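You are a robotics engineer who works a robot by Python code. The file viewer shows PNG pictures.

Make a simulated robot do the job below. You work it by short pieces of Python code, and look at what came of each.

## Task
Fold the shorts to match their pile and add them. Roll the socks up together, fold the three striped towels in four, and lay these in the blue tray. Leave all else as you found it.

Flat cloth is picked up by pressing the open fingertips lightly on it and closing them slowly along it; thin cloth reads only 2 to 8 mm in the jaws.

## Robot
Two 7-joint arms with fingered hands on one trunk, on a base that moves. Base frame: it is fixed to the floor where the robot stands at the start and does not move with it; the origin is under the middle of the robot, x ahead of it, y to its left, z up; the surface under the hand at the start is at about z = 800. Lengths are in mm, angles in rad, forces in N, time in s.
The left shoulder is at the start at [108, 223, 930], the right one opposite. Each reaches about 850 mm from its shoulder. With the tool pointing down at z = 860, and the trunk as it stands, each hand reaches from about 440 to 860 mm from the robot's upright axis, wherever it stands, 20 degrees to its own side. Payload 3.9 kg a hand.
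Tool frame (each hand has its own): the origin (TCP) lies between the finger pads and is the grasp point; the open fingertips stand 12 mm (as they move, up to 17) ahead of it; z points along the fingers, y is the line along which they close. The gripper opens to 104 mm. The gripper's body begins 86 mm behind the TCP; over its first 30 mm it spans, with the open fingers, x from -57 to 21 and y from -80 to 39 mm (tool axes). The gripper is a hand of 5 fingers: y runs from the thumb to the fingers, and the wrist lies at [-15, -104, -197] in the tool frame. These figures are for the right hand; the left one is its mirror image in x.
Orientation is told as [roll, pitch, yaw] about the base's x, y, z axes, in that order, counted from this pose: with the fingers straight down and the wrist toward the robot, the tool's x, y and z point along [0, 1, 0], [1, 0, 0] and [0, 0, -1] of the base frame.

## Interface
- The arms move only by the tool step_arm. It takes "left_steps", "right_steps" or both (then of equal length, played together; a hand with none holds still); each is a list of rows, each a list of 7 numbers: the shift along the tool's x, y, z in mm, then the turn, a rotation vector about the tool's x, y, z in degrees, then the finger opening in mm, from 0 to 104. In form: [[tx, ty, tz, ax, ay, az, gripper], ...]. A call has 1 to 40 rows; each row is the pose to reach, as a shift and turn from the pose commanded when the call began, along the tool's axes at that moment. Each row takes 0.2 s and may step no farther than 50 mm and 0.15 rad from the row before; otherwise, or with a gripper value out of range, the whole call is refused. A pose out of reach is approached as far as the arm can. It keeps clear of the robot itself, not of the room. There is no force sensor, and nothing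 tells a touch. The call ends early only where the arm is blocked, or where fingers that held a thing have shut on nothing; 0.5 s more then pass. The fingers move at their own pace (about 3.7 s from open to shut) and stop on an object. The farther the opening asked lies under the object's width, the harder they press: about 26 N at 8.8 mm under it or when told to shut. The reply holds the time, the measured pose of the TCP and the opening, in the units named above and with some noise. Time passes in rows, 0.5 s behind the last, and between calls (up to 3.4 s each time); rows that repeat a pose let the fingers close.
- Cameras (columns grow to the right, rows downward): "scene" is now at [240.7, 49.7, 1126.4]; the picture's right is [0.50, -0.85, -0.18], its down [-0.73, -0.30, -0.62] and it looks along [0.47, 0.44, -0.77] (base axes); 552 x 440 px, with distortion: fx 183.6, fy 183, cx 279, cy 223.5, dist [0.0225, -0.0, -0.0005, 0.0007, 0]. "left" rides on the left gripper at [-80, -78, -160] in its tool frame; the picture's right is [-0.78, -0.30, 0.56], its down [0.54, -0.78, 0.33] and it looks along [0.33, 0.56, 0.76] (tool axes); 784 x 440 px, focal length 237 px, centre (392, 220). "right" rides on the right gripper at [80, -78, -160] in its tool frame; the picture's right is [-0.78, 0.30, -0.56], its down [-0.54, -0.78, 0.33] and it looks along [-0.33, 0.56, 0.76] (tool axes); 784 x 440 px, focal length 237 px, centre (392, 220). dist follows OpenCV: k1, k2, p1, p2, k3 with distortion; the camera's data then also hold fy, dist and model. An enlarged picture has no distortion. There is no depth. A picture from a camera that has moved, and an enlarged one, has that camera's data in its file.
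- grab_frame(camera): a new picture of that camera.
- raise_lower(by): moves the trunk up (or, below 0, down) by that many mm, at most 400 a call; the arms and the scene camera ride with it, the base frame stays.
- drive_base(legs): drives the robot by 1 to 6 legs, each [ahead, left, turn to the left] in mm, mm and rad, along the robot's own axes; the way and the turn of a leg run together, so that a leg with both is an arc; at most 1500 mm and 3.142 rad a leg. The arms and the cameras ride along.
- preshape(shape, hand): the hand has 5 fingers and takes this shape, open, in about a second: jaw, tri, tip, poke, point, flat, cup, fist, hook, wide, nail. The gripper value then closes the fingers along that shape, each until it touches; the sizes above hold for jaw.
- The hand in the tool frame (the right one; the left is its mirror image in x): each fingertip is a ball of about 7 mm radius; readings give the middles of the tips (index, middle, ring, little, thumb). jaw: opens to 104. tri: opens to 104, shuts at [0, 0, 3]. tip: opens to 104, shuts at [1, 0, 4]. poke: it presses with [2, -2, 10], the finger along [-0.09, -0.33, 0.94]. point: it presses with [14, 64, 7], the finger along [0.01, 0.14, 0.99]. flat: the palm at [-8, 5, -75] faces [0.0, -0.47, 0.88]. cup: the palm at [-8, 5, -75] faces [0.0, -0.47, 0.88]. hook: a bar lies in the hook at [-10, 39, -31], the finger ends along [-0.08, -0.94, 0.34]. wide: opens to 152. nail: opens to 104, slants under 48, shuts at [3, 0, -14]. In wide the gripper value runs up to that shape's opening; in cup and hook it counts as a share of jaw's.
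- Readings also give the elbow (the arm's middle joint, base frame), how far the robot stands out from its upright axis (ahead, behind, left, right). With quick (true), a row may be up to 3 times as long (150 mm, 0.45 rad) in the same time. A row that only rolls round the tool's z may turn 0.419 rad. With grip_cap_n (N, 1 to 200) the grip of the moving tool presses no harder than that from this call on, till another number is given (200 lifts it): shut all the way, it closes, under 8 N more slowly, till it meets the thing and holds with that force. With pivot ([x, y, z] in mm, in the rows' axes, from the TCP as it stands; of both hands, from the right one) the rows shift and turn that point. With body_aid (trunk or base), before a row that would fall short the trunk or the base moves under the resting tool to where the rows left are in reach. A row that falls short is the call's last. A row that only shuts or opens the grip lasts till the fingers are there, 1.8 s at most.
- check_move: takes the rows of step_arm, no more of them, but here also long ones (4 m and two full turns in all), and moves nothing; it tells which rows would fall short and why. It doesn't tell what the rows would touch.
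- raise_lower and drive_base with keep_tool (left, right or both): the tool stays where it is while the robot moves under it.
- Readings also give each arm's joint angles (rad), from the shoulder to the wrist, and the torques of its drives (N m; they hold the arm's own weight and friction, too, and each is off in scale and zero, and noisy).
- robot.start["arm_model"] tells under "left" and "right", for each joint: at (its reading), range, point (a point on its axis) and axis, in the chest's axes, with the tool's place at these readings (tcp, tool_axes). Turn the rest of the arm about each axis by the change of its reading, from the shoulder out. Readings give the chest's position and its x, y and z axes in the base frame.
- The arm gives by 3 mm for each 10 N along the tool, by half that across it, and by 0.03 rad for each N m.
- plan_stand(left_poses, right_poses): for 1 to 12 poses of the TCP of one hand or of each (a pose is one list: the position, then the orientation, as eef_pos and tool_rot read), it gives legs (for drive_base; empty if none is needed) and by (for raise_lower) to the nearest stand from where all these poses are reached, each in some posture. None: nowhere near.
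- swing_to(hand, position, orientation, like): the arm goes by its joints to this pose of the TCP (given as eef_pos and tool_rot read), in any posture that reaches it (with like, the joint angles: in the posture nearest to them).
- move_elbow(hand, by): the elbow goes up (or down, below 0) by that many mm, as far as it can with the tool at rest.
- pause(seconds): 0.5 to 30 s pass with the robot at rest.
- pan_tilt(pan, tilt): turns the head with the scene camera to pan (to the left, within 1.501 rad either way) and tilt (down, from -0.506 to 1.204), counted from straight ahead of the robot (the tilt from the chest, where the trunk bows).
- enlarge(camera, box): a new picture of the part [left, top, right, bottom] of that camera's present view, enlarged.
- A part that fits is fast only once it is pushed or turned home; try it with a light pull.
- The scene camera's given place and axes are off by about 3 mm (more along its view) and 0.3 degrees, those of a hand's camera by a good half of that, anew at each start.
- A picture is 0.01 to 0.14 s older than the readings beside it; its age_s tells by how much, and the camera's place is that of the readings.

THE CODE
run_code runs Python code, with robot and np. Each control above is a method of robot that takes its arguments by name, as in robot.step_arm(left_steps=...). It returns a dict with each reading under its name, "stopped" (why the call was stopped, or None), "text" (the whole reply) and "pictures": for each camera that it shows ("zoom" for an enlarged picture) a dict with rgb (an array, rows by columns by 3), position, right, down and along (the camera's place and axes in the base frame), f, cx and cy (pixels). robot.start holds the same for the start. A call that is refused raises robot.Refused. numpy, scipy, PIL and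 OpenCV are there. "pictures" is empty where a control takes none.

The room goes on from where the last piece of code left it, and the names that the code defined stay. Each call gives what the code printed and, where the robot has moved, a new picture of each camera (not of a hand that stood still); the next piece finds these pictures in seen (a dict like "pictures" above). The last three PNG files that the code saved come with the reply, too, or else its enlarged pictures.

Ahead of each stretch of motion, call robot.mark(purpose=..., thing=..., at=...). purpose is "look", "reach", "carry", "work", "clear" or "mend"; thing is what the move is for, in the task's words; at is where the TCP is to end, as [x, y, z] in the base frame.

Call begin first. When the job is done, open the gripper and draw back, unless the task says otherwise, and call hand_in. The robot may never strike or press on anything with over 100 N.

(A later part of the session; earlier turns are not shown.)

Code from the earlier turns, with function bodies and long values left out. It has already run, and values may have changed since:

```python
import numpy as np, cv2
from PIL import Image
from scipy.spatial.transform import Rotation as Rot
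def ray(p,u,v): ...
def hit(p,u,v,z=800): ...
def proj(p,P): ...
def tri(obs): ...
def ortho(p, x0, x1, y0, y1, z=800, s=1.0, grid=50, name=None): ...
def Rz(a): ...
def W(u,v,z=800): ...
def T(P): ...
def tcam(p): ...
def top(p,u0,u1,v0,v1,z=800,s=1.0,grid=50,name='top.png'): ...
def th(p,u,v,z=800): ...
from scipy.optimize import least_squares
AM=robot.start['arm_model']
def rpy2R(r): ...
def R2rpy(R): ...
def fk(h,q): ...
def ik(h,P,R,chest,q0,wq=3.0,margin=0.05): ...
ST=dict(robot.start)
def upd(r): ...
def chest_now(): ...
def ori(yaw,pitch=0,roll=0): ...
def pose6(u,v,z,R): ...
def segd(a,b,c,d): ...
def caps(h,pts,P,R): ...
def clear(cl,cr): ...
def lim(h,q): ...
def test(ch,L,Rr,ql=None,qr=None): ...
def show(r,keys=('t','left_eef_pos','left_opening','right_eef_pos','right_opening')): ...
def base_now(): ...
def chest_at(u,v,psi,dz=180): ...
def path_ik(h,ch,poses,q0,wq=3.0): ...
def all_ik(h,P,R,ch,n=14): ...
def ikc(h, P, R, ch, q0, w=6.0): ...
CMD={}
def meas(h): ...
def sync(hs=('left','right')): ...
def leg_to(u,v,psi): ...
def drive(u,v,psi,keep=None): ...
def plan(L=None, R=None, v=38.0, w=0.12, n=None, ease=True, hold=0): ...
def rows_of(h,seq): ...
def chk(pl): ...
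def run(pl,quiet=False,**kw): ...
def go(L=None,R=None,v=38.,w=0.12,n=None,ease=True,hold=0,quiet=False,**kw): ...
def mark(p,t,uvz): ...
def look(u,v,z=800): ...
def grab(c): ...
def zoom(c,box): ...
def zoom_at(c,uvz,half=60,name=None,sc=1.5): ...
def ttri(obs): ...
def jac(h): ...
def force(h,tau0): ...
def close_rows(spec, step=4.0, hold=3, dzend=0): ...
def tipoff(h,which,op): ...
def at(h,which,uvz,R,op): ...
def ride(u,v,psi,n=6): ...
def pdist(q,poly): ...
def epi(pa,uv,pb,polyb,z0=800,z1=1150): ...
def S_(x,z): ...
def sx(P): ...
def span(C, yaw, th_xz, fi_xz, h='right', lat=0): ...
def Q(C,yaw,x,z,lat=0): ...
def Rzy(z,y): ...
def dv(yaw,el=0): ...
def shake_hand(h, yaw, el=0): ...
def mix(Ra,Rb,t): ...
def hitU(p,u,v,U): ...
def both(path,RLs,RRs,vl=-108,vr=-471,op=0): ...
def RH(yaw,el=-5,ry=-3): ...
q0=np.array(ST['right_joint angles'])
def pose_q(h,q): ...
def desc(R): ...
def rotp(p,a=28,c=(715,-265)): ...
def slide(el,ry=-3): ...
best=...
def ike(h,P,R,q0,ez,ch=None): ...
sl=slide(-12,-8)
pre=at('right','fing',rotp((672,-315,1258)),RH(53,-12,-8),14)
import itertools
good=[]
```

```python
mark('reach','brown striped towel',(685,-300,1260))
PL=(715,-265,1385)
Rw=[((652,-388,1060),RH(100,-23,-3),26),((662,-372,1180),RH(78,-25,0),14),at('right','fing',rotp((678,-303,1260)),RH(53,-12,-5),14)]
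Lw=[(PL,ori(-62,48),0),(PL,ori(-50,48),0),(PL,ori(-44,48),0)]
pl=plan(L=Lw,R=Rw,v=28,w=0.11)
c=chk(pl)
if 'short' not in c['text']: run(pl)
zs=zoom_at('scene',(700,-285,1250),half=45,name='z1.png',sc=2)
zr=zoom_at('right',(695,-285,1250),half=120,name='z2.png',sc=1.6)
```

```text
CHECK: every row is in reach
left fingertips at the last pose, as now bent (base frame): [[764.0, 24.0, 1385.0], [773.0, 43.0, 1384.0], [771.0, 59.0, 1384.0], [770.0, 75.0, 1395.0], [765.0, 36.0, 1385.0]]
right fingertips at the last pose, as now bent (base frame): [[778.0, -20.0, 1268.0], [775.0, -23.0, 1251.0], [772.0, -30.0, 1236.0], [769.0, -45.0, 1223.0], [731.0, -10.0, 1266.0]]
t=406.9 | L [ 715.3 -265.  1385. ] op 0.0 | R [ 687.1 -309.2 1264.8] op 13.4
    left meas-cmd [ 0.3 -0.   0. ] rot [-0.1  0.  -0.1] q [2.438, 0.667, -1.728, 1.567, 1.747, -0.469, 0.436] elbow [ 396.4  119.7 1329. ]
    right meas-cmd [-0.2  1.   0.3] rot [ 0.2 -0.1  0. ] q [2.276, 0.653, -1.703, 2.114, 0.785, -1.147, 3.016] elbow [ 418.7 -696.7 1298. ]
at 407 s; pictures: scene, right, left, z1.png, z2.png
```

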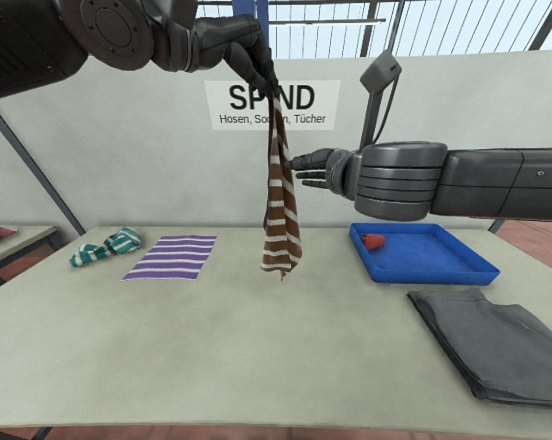

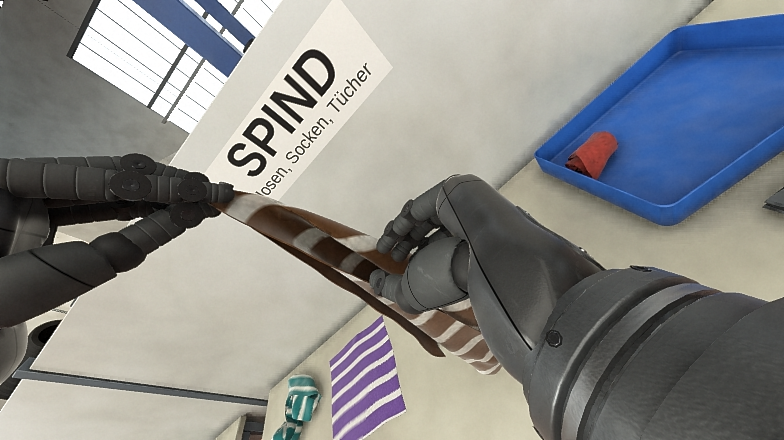

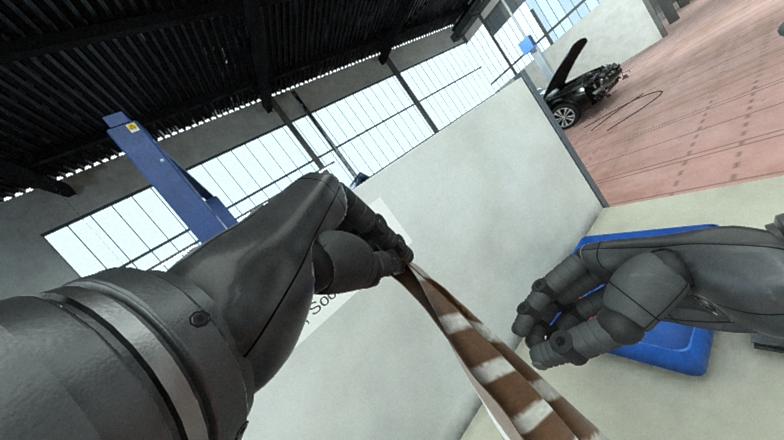

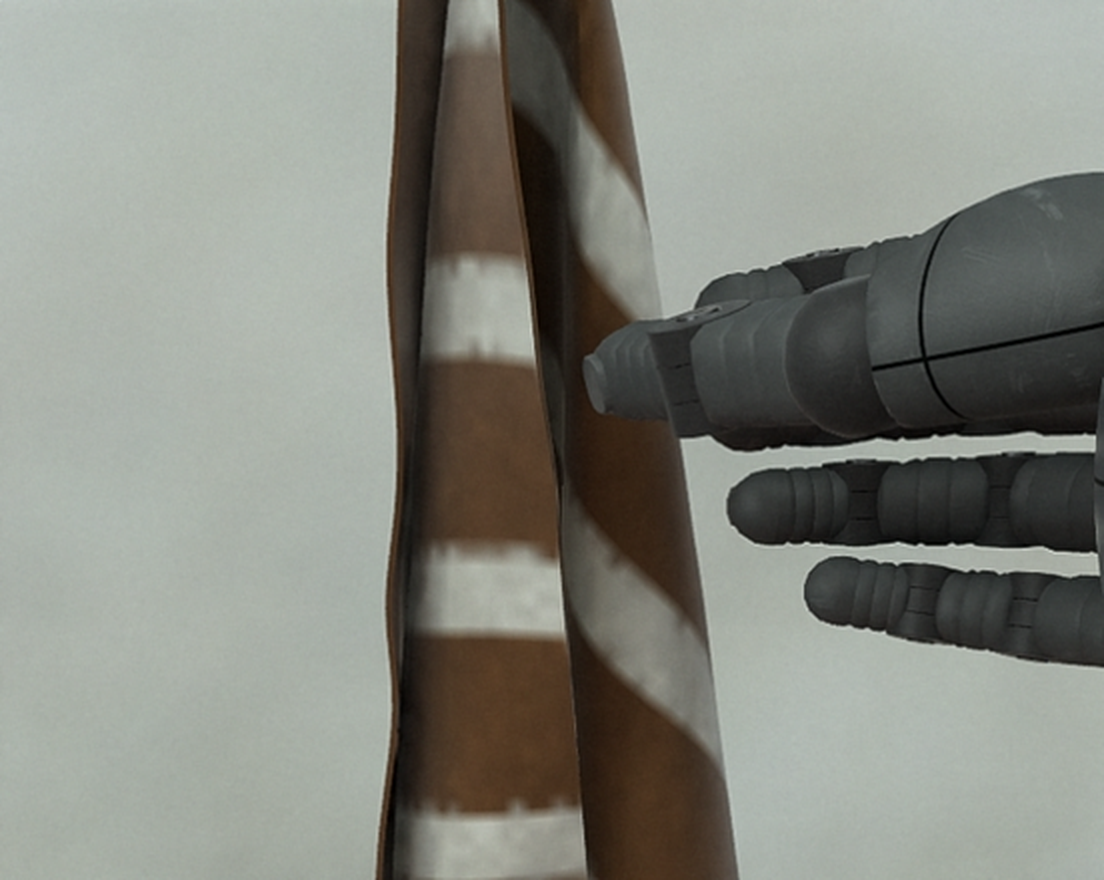

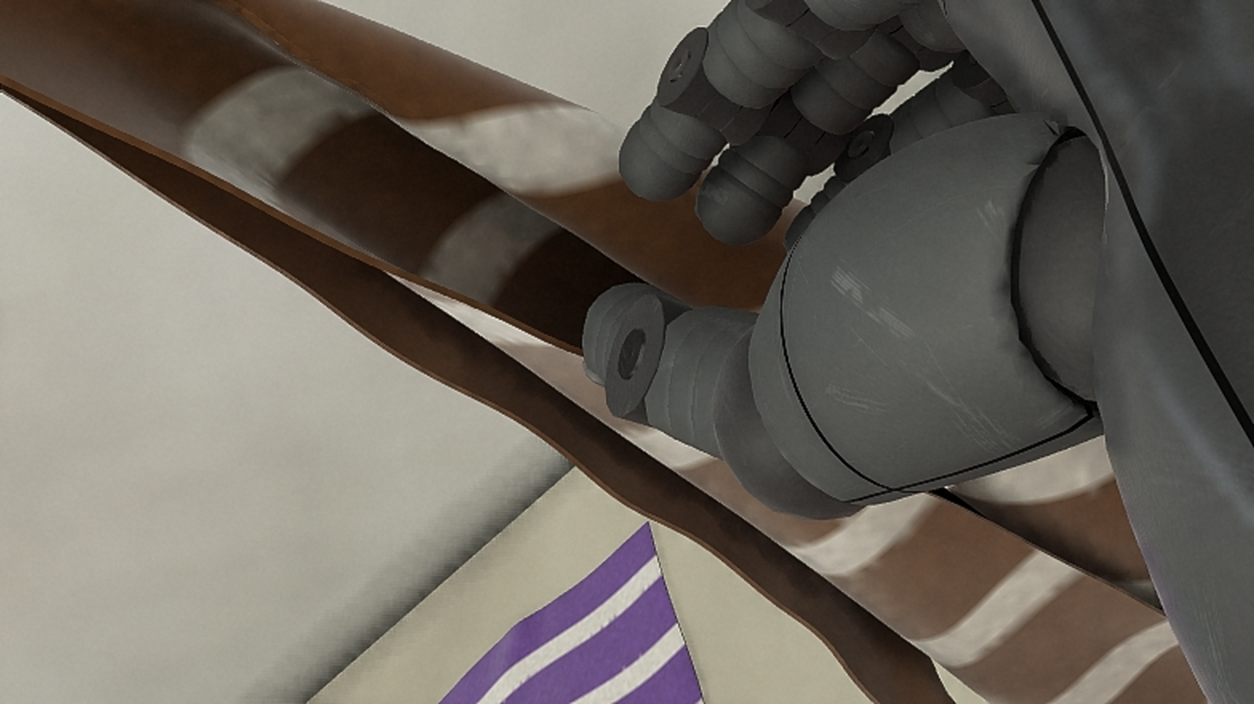

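```python
e=np.array([(0,78),(100,123),(180,165),(280,218),(400,272),(500,315),(582,352)])/1.6
for uv in [(501,20),(510,110),(522,200),(532,300),(545,400)]: print('edge',uv,epi(zs,(uv[0]/2,uv[1]/2),zr,e))
sil=np.array([(280,50),(400,125),(500,188),(600,250),(680,303)])/1.6
for uv in [(575,60),(570,200),(566,330)]: print('sil',uv,epi(zs,(uv[0]/2,uv[1]/2),zr,sil))
zs4=zoom_at('scene',(690,-295,1040),half=55,name='z1.png',sc=2)
zr4=zoom('right',[380,270,540,400]); Image.fromarray(zr4['rgb']).resize((1254,704),Image.LANCZOS).save('z2.png')
zl4=zoom('left',[400,250,640,440]); Image.fromarray(zl4['rgb']).resize((1254,704),Image.LANCZOS).save('z3.png')
```

```text
edge (501, 20) [(array([ 698., -274., 1320.]), array([146., 122.]))]
edge (510, 110) [(array([ 698., -276., 1307.]), array([198., 146.]))]
edge (522, 200) [(array([ 696., -278., 1293.]), array([250., 169.]))]
edge (532, 300) [(array([ 696., -279., 1277.]), array([305., 193.]))]
edge (545, 400) [(array([ 694., -282., 1260.]), array([359., 218.]))]
sil (575, 60) [(array([ 721., -286., 1311.]), array([211.,  53.]))]
sil (570, 200) [(array([ 721., -286., 1288.]), array([279.,  97.]))]
sil (566, 330) [(array([ 722., -285., 1265.]), array([339., 133.]))]
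at 407 s; pictures: z1.png, z2.png, z3.png
```

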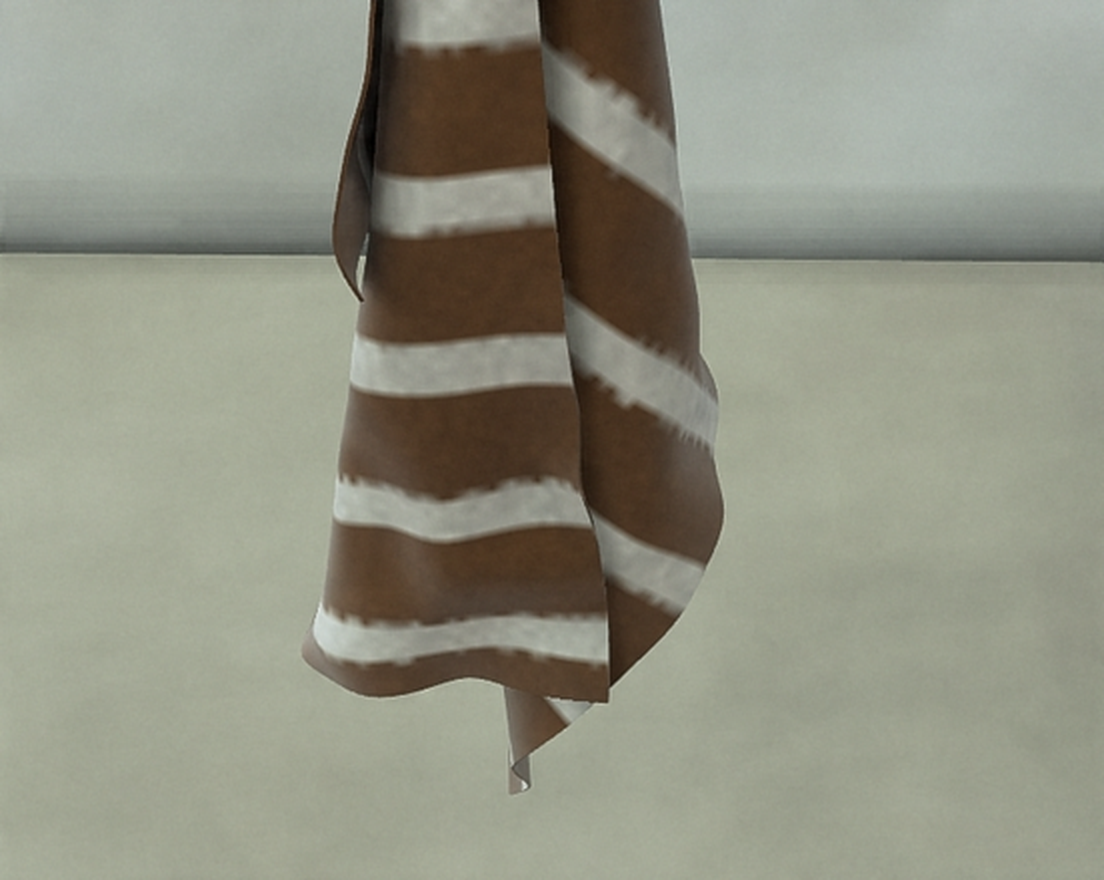

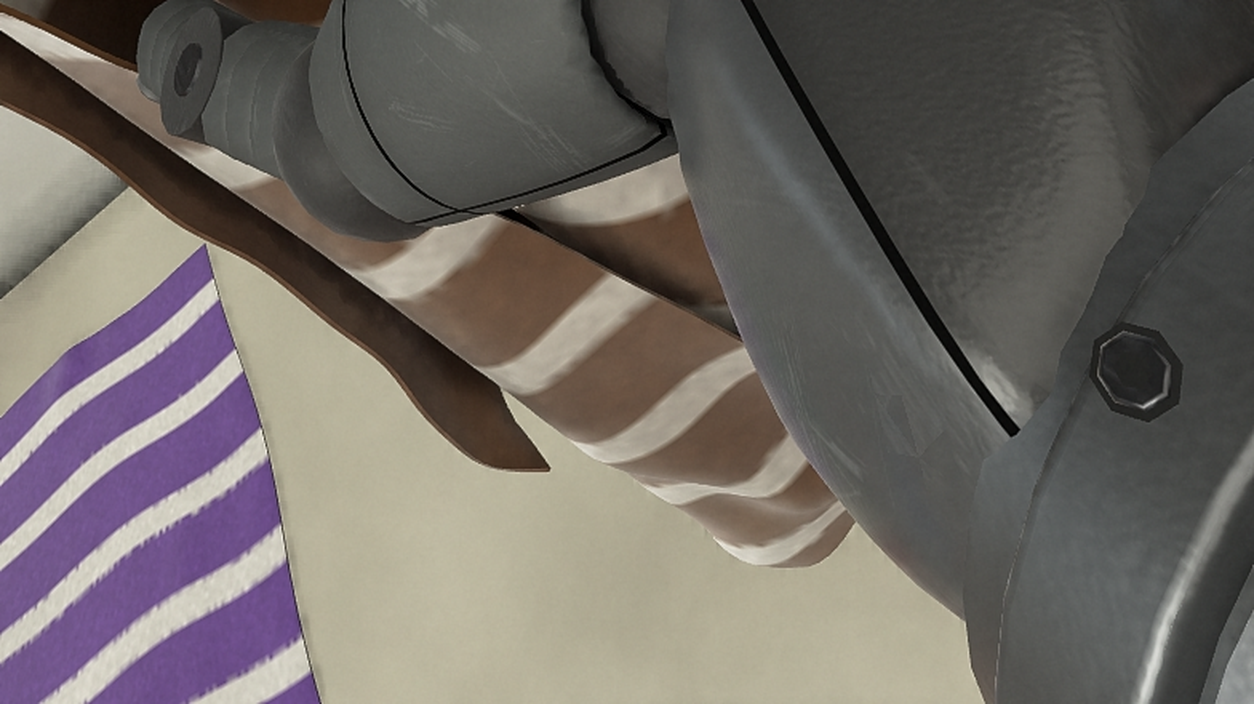

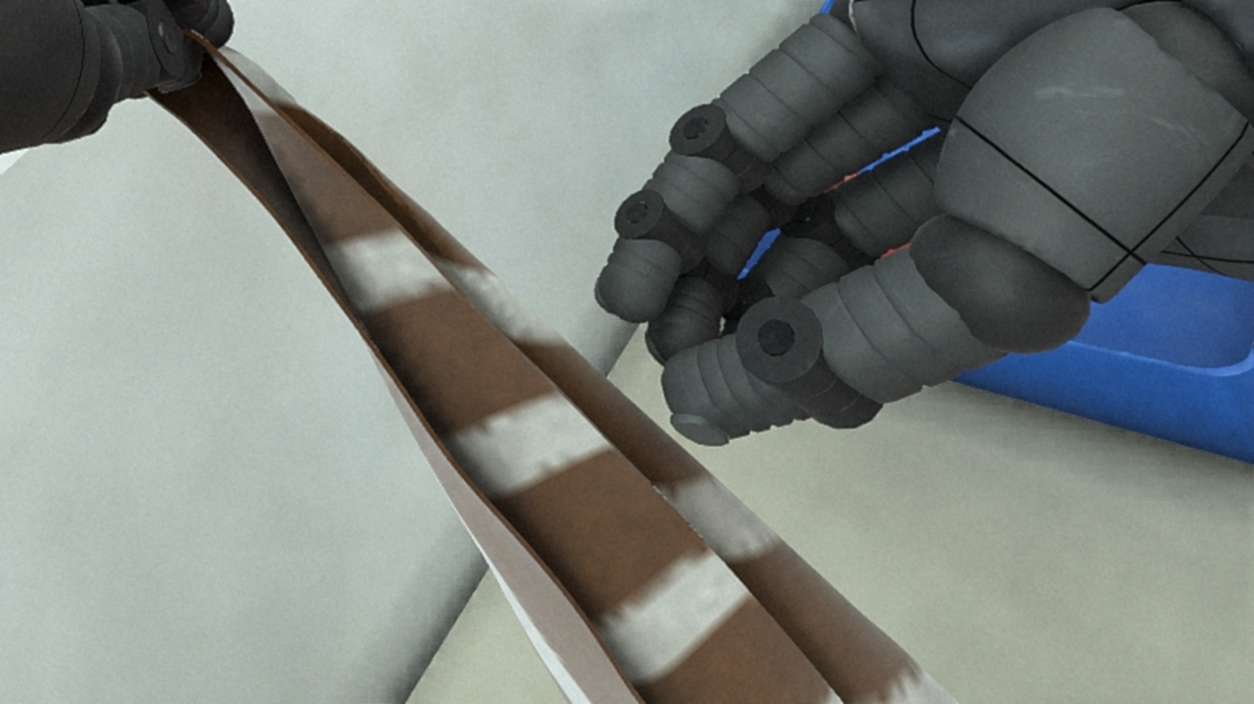

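```python
for uv,z in (((608,702),956),((607,640),975),((590,520),1017),((570,360),1071),((552,195),1125),((541,25),1175)): print(z,th(zs4,uv[0]/2,uv[1]/2,z))
e=np.array([(500,210),(600,265),(700,318),(740,340)])/1.6
for uv in [(541,25),(546,110),(552,195),(560,270)]: print('edge',uv,epi(zs4,(uv[0]/2,uv[1]/2),zr4,e))
e=np.array([(400,232),(450,288),(560,395),(612,448),(712,550),(750,595),(840,700)])/1.6
for uv in [(545,400),(560,560),(572,700),(585,850)]: print('edgeL',uv,epi(zs,(uv[0]/2,uv[1]/2),zl4,e))
```

```text
956 [ 673.8 -312.5  956. ]
975 [ 680.2 -311.8  975. ]
1017 [ 685.3 -305.9 1017. ]
1071 [ 688.6 -299.1 1071. ]
1125 [ 685.7 -293.4 1125. ]
1175 [ 681.1 -290.  1175. ]
edge (541, 25) []
edge (546, 110) [(array([ 695., -292., 1144.]), array([352., 153.]))]
edge (552, 195) [(array([ 694., -294., 1120.]), array([396., 176.]))]
edge (560, 270) [(array([ 691., -296., 1099.]), array([436., 197.]))]
edgeL (545, 400) [(array([ 690., -282., 1261.]), array([388., 286.]))]
edgeL (560, 560) [(array([ 687., -284., 1233.]), array([444., 343.]))]
edgeL (572, 700) [(array([ 687., -287., 1206.]), array([487., 393.]))]
edgeL (585, 850) []
at 407 s; pictures: none, as the robot has not moved
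```

```python
mark('reach','brown striped towel',(668,-293,978))
S=[at('right','fing',p,RH(y,-10,-3),14) for p,y in (((706,-292,1262),53),((708,-272,1258),53),((702,-271,1180),60),((694,-275,1110),68),((686,-281,1050),74),((676,-292,975),80))]
r=robot.check_move(right_steps=rows_of('right',plan(R=S,v=16,w=0.08)['right'][:40])); print(r['text'].split('\n')[0])
pl=plan(R=S[:3],v=11,w=0.08)
c=chk(pl)
if 'short' not in c['text']: run(pl)
P=T(meas('right')[0])
zs=zoom_at('scene',tuple(P),half=45,name='z1.png',sc=2)
zr=zoom_at('right',tuple(P),half=120,name='z2.png',sc=1.6)
```

```text
every row is in reach
CHECK: every row is in reach
right fingertips at the last pose, as now bent (base frame): [[753.0, 24.0, 1189.0], [751.0, 21.0, 1172.0], [751.0, 15.0, 1157.0], [750.0, 0.0, 1143.0], [723.0, 26.0, 1184.0]]
t=410.5 | L [ 715.1 -264.8 1384.6] op 0.0 | R [ 688.7 -266.2 1184.1] op 13.4
    right meas-cmd [0.4 0.9 0.2] rot [-0.1  0.   0. ] q [1.649, 0.586, -1.323, 2.162, 0.407, -1.241, 2.794] elbow [ 481.2 -679.6 1146. ]
at 411 s; pictures: scene, right, z1.png, z2.png
```

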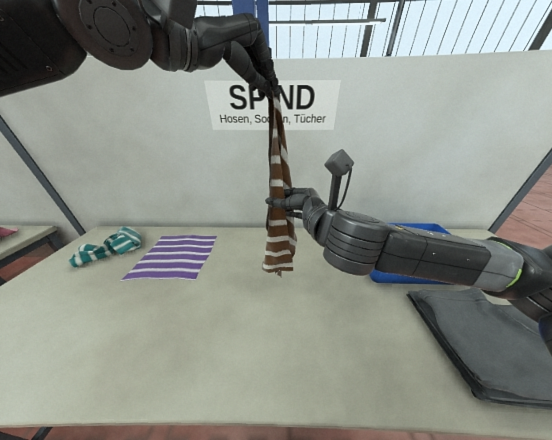

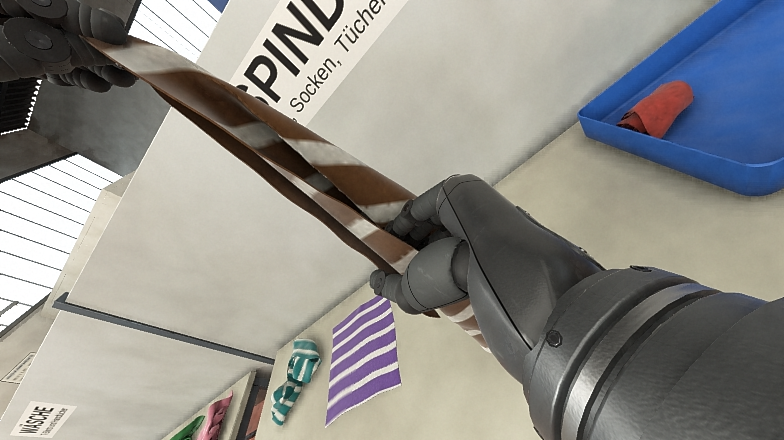

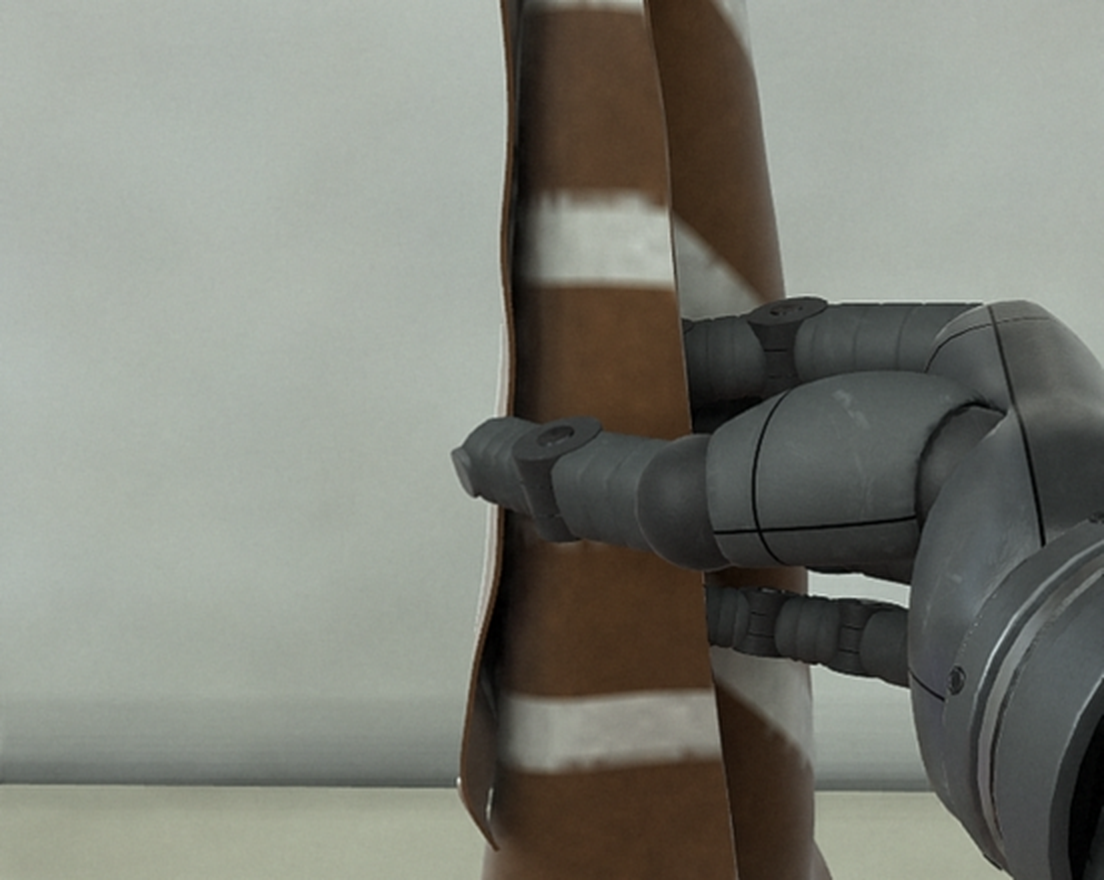

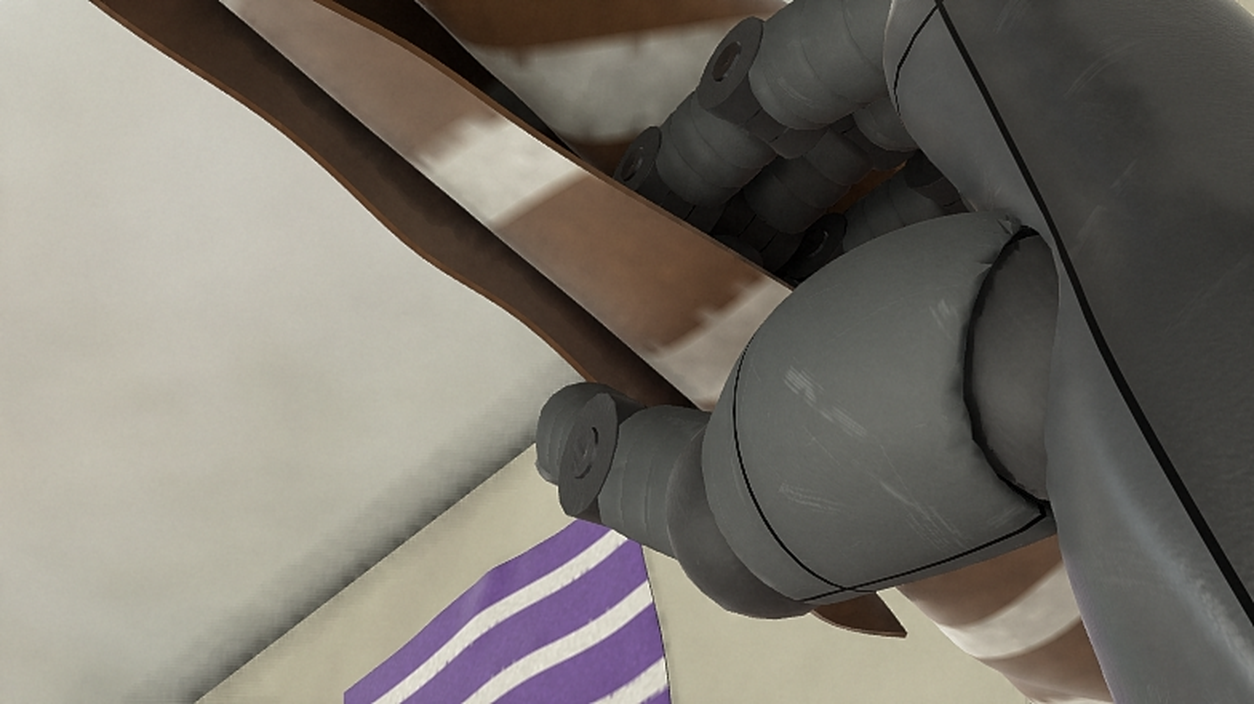

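```python
pl=plan(R=S[3:],v=14,w=0.08)
c=chk(pl)
if 'short' not in c['text']: run(pl)
P=T(meas('right')[0])
zs=zoom_at('scene',tuple(P),half=40,name='z1.png',sc=2)
zr=zoom_at('right',tuple(P),half=110,name='z2.png',sc=1.6)
```

```text
CHECK: every row is in reach
right fingertips at the last pose, as now bent (base frame): [[737.0, -5.0, 984.0], [736.0, -8.0, 967.0], [738.0, -15.0, 952.0], [743.0, -29.0, 938.0], [708.0, -13.0, 979.0]]
t=415.1 | L [ 715.2 -265.3 1384.6] op 0.0 | R [ 662.5 -293.   978.9] op 13.4
    right meas-cmd [0.8 0.1 0. ] rot [ 0.1  0.2 -0.1] q [0.96, 0.812, -1.227, 2.082, 0.031, -0.483, 2.592] elbow [ 387.4 -737.8  994. ]
at 415 s; pictures: scene, right, z1.png, z2.png
```

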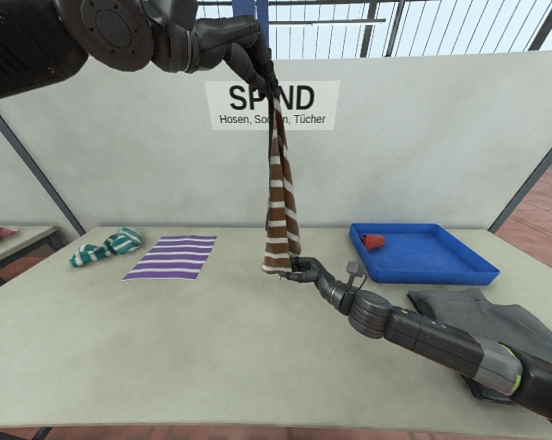

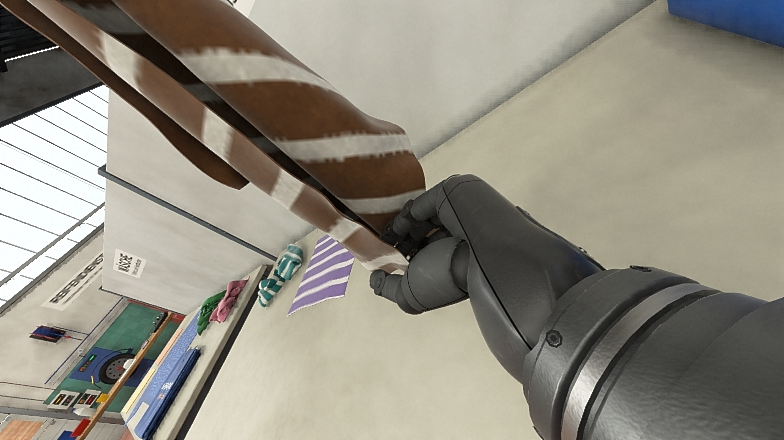

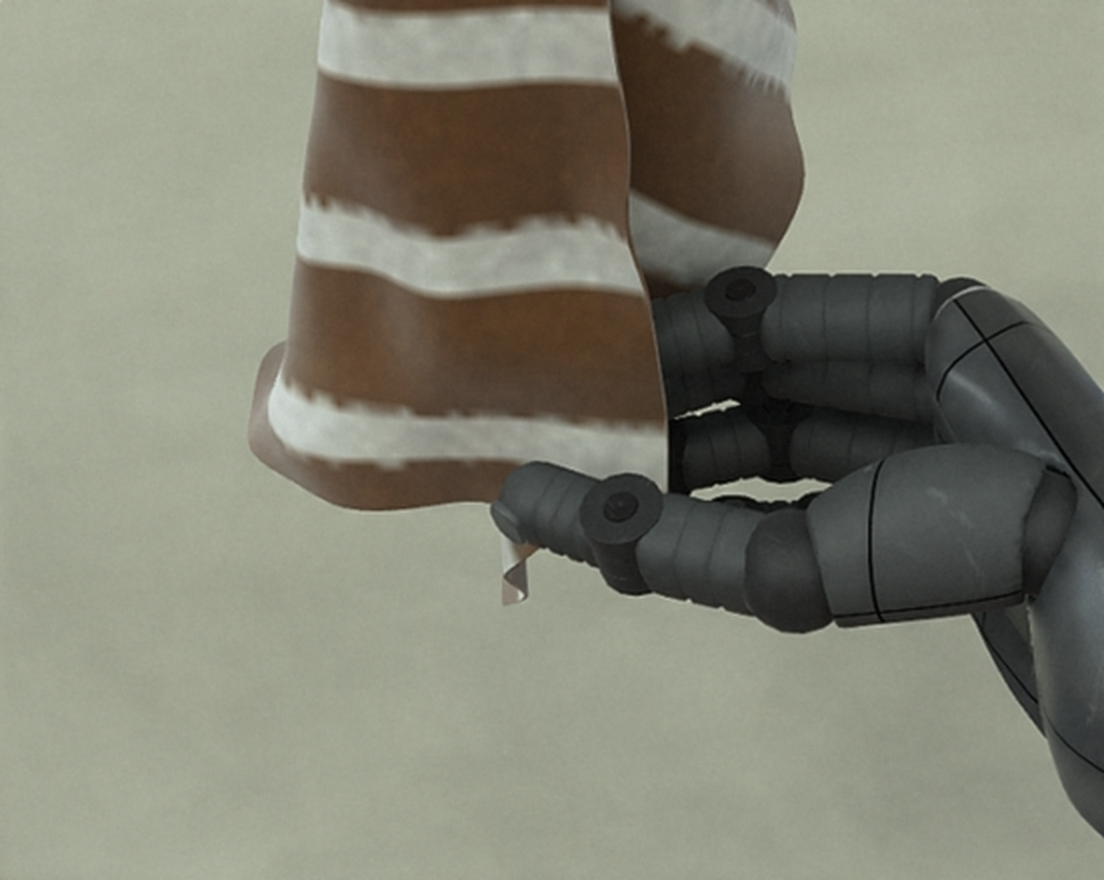

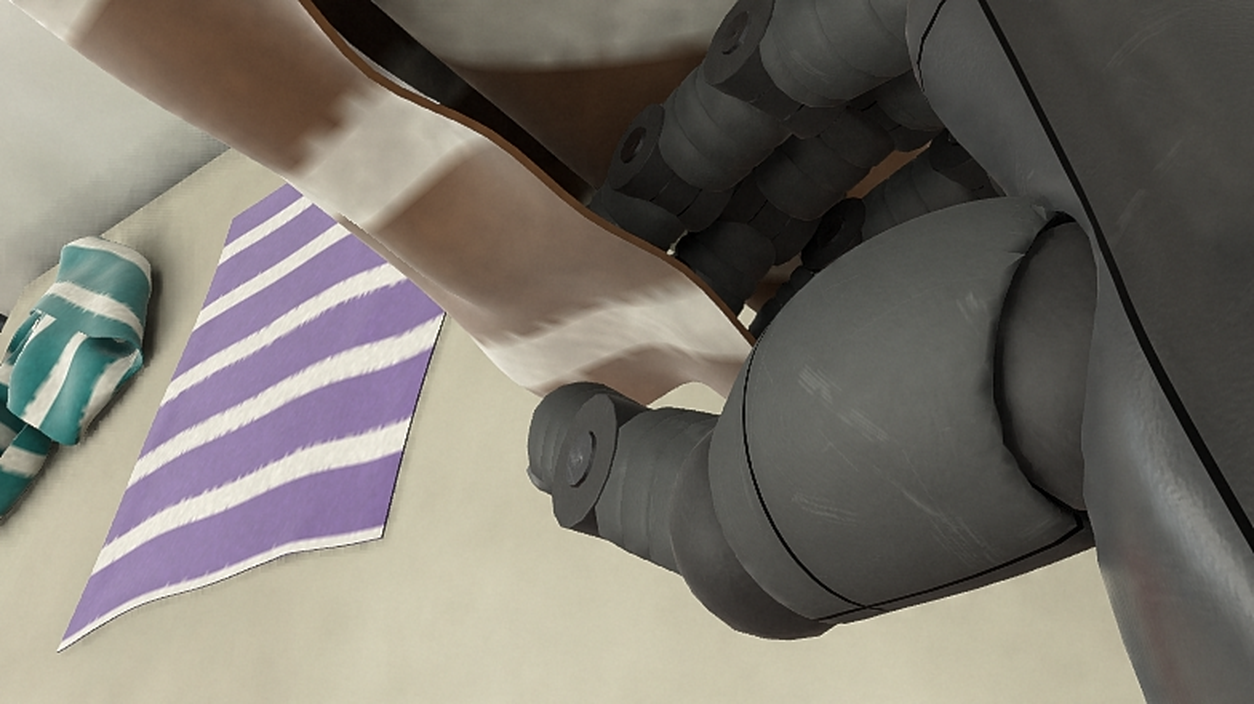

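```python
Rn=CMD['right'][1]; p0=T(CMD['right'][0]); p1=p0+np.array([3,-4,-1])
run(close_rows({'right':(p0,p1,Rn)},step=4,hold=2))
print(ST['right_fingertips'])
zr=zoom_at('right',tuple(p1),half=90,name='z2.png',sc=1.3)
RLf=ori(0,15); RRf=ori(0,15); RL0=CMD['left'][1]; RR0=CMD['right'][1]
mark('work','brown striped towel',(800,-501,1150))
pl=plan(R=[((690,-375,1000),mix(RR0,RRf,.15),0),((735,-460,1080),mix(RR0,RRf,.5),0),((780,-495,1130),mix(RR0,RRf,.8),0),((800,-501,1150),RRf,0)],
        L=[((730,-225,1368),mix(RL0,RLf,.1),0),((760,-150,1330),mix(RL0,RLf,.35),0),((790,-108,1235),mix(RL0,RLf,.7),0),((800,-97,1150),RLf,0)],v=26,w=0.1)
print([round(np.linalg.norm(a[0]-b[0])) for a,b in zip(pl['left'],pl['right'])])
c=chk(pl)
if 'short' not in c['text']:
    run(pl); look(760,-300,900)
za=zoom_at('scene',(800,-300,1000),half=130,name='z1.png',sc=2)
```

```text
t=416.9 | L [ 715.2 -265.3 1384.6] op 0.0 | R [ 665.2 -296.4  978.2] op 6.1
    right meas-cmd [0.5 0.7 0.3] rot [ 0.1  0.2 -0.1] q [0.962, 0.819, -1.227, 2.073, 0.037, -0.468, 2.59] elbow [ 386.6 -739.6  995. ]
[[5.0, 8.3, 3.2], [-11.4, 9.3, 1.4], [-27.0, 6.6, 0.2], [-43.0, 7.3, -12.3], [-0.9, -2.4, 0.1]]
[410, 406, 403, 400, 399, 397, 396, 395, 397, 398, 400, 400, 400, 401, 401, 401, 401, 403, 404, 404]
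CHECK: every row is in reach
left fingertips at the last pose, as now bent (base frame): [[783.0, 216.0, 1146.0], [774.0, 235.0, 1146.0], [764.0, 245.0, 1150.0], [758.0, 259.0, 1162.0], [775.0, 224.0, 1148.0]]
right fingertips at the last pose, as now bent (base frame): [[938.0, -143.0, 1150.0], [944.0, -158.0, 1151.0], [947.0, -174.0, 1152.0], [953.0, -189.0, 1164.0], [930.0, -152.0, 1150.0]]
t=421.5 | L [ 800.   -97.4 1150.3] op 0.0 | R [ 800.4 -500.3 1150.4] op 4.8
    left meas-cmd [-0.  -0.4  0.3] rot [-0.1 -0.1 -0.2] q [2.396, 0.632, -2.145, 1.564, 1.419, -0.915, 1.028] elbow [ 413.   112.8 1319. ]
    right meas-cmd [0.4 0.7 0.4] rot [ 0.1 -0.   0.1] q [2.3, 0.686, -2.005, 1.543, 1.367, -0.976, 0.953] elbow [ 412.2 -707.  1295. ]
at 423 s; pictures: scene, right, left, z2.png, z1.png
```

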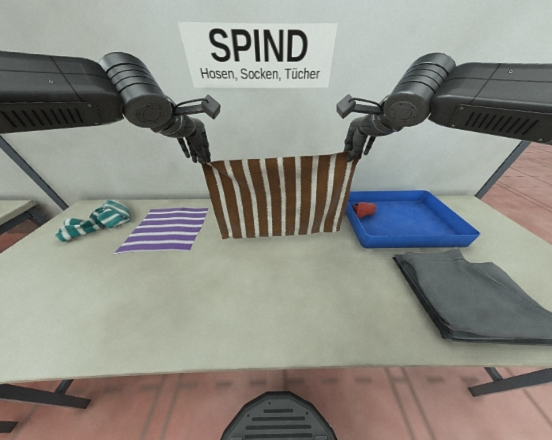

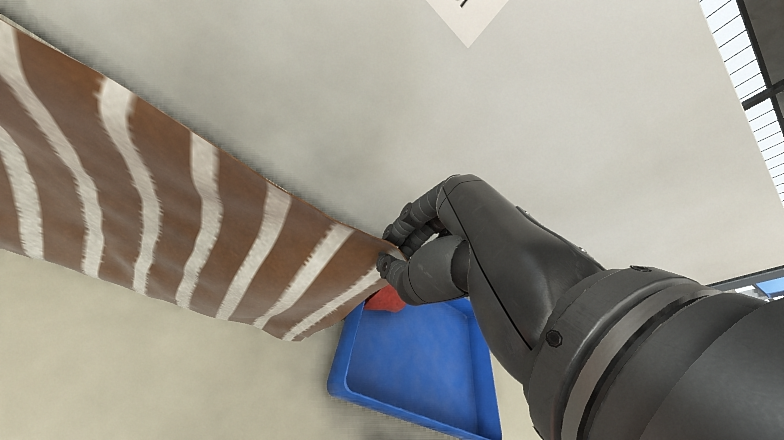

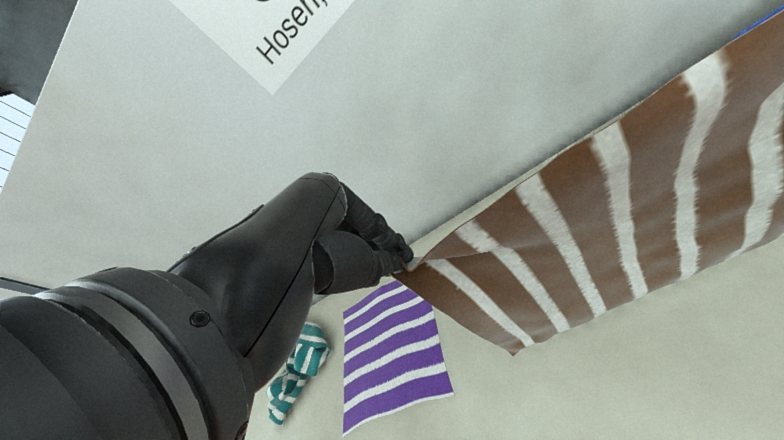

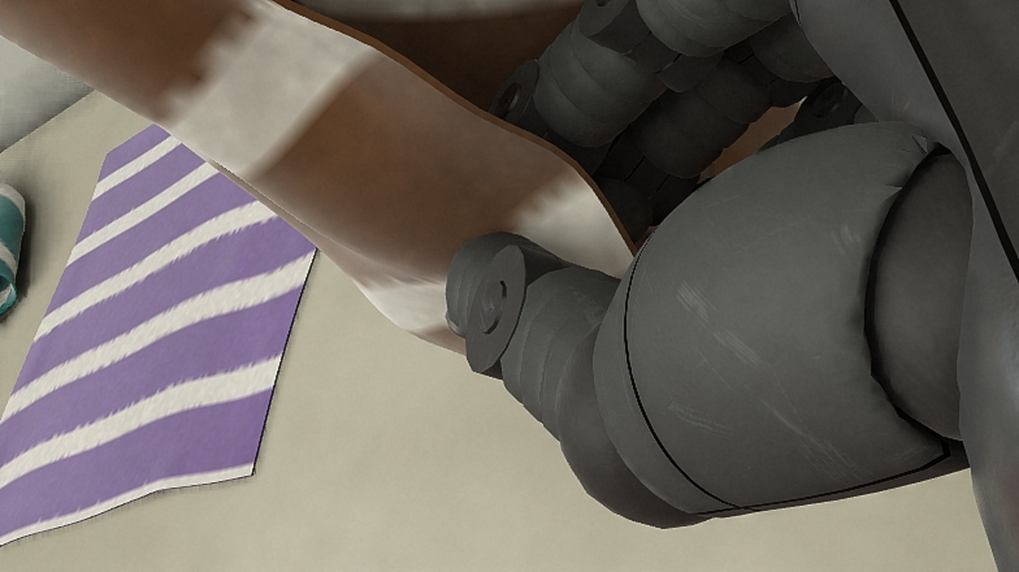

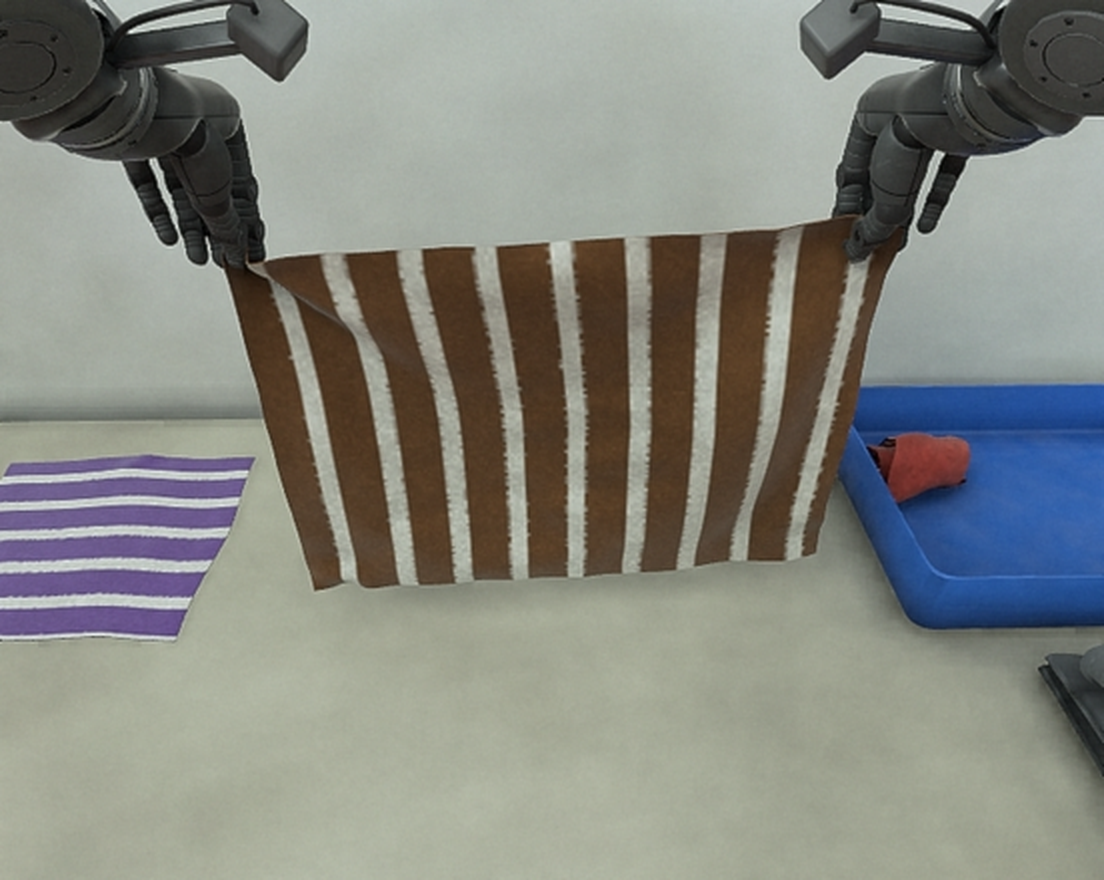

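```python
for nm,uv in dict(tl=(226,264),bl=(315,589),bm=(575,577),br=(815,553),tr=(858,215),tm=(560,241)).items(): print(nm,hitU(za,uv[0]/2,uv[1]/2,800))
mark('work','brown striped towel',(650,-98,960))
pathL=[(845,1122),(800,1093),(760,1066),(705,1014),(650,960)]
pit=[14,11,8,4,0]
pl=plan(L=[((u,-98,z),ori(0,p),0) for (u,z),p in zip(pathL,pit)],R=[((u,-502,z-22),ori(0,p),0) for (u,z),p in zip(pathL,pit)],v=20,w=0.1)
c=chk(pl)
if 'short' not in c['text']:
    run(pl)
za=zoom_at('scene',(720,-300,860),half=130,name='z1.png',sc=1.6)
pr=grab('right'); pl_=grab('left')
top(pl_,600,900,-600,-40,z=803,s=1.6,grid=50,name='topl.png'); top(pr,600,900,-600,-40,z=803,s=1.6,grid=50,name='topr.png')
```

```text
tl [ 800.   -82.6 1147.2]
bl [800.  -80.3 841.2]
bm [ 800.  -318.7  851.5]
br [ 800.  -533.7  877.1]
tr [ 800.  -496.9 1176.3]
tm [ 800.  -303.9 1160.9]
CHECK: every row is in reach
left fingertips at the last pose, as now bent (base frame): [[645.0, 157.0, 955.0], [635.0, 175.0, 955.0], [626.0, 186.0, 960.0], [623.0, 201.0, 972.0], [638.0, 164.0, 958.0]]
right fingertips at the last pose, as now bent (base frame): [[800.0, -201.0, 935.0], [807.0, -218.0, 936.0], [810.0, -233.0, 938.0], [817.0, -247.0, 950.0], [792.0, -210.0, 938.0]]
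t=427.4 | L [649.5 -98.8 959.8] op 0.0 | R [ 650.7 -501.2  937.6] op 4.6
    left meas-cmd [-0.5 -0.8 -0.2] rot [ 0.  -0.1 -0.3] q [2.199, 0.86, -2.178, 2.135, 1.115, -1.054, 1.421] elbow [ 404.7  170.5 1249. ]
    right meas-cmd [ 0.7  0.8 -0.4] rot [ 0.2 -0.1 -0.1] q [2.098, 0.92, -2.138, 2.117, 1.044, -1.038, 1.37] elbow [ 391.7 -763.5 1223. ]
at 428 s; pictures: scene, right, left, z1.png, topl.png, topr.png
```

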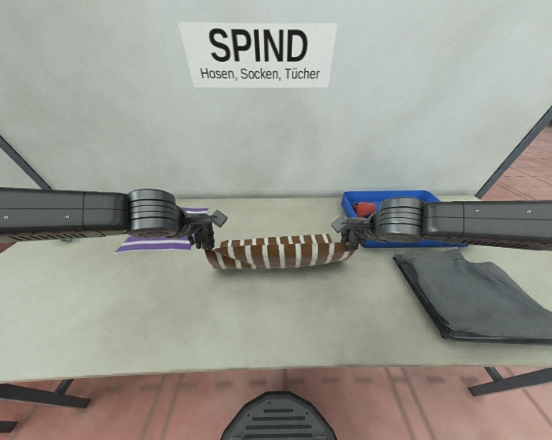

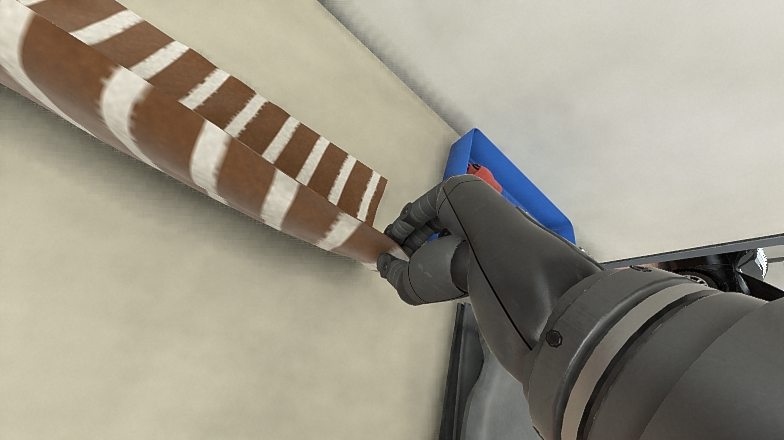

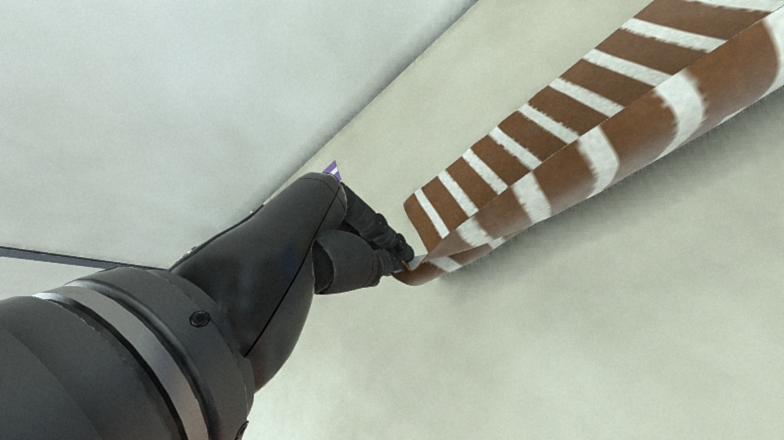

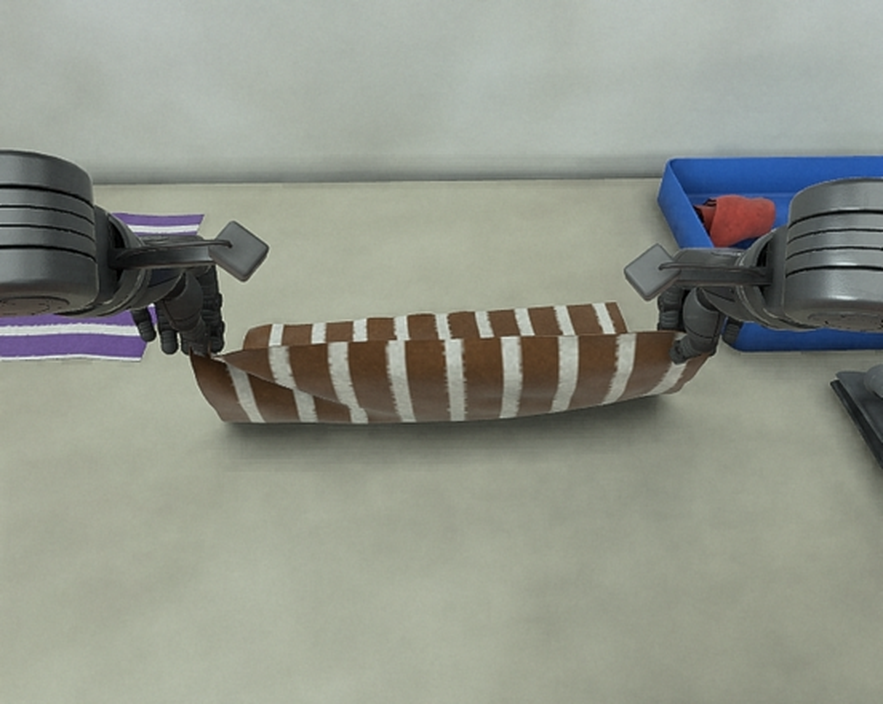

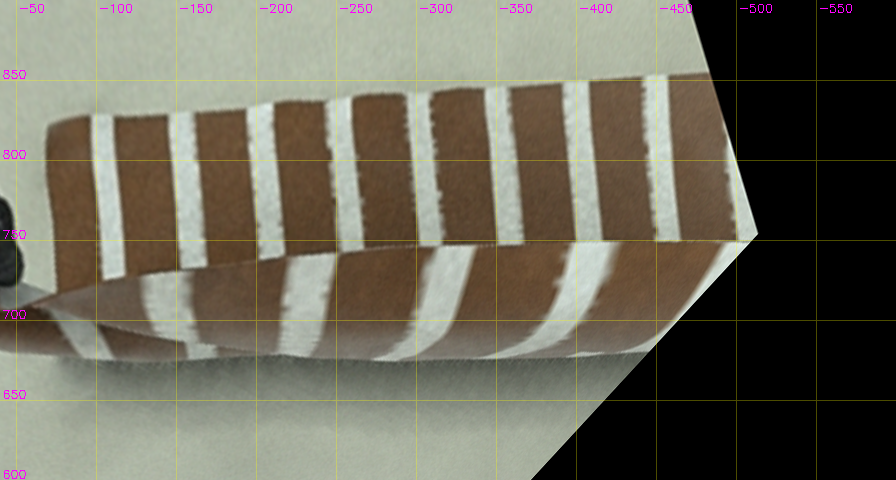

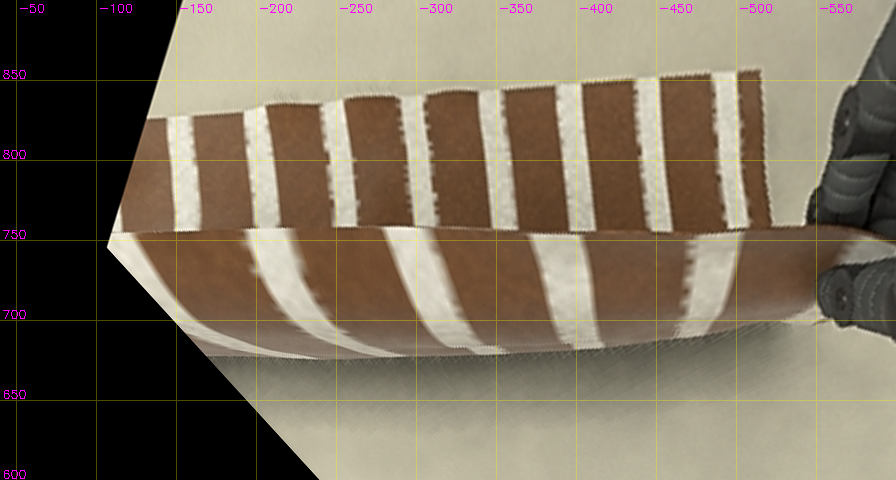

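```python
mark('work','brown striped towel',(812,-85,820))
Lw=[((715,-93,938),ori(1,-2),0),((772,-88,888),ori(3,-5),0),((805,-86,842),ori(4,-8),0),((812,-85,821),ori(4,-10),0)]
Rw=[((725,-497,918),ori(1,-2),0),((782,-493,873),ori(3,-5),0),((813,-491,838),ori(4,-8),0),((820,-490,821),ori(4,-10),0)]
pl=plan(L=Lw,R=Rw,v=16,w=0.1)
c=chk(pl)
if 'short' not in c['text']:
    run(pl)
za=zoom_at('scene',(760,-300,810),half=100,name='z1.png',sc=2)
zr=zoom_at('right',(820,-470,810),half=150,name='z2.png',sc=1.5); zl=zoom_at('left',(812,-110,810),half=150,name='z3.png',sc=1.5)
```

```text
CHECK: every row is in reach
left fingertips at the last pose, as now bent (base frame): [[789.0, 230.0, 815.0], [777.0, 249.0, 815.0], [769.0, 259.0, 821.0], [767.0, 275.0, 832.0], [783.0, 239.0, 819.0]]
right fingertips at the last pose, as now bent (base frame): [[952.0, -123.0, 817.0], [959.0, -140.0, 817.0], [963.0, -155.0, 820.0], [974.0, -167.0, 832.0], [945.0, -133.0, 822.0]]
t=432.0 | L [811.4 -85.9 821.6] op 0.0 | R [ 820.3 -488.8  820.8] op 4.6
    left meas-cmd [-0.6 -0.9  0.6] rot [-0.1 -0.4 -0.2] q [1.747, 0.485, -2.152, 1.19, 1.464, -0.784, 0.93] elbow [ 502.3   69.8 1161. ]
    right meas-cmd [ 0.3  1.2 -0.2] rot [ 0.  -0.1  0. ] q [1.688, 0.45, -2.063, 1.084, 1.538, -0.778, 0.663] elbow [ 500.7 -641.1 1145. ]
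at 432 s; pictures: scene, right, left, z1.png, z2.png, z3.png
```

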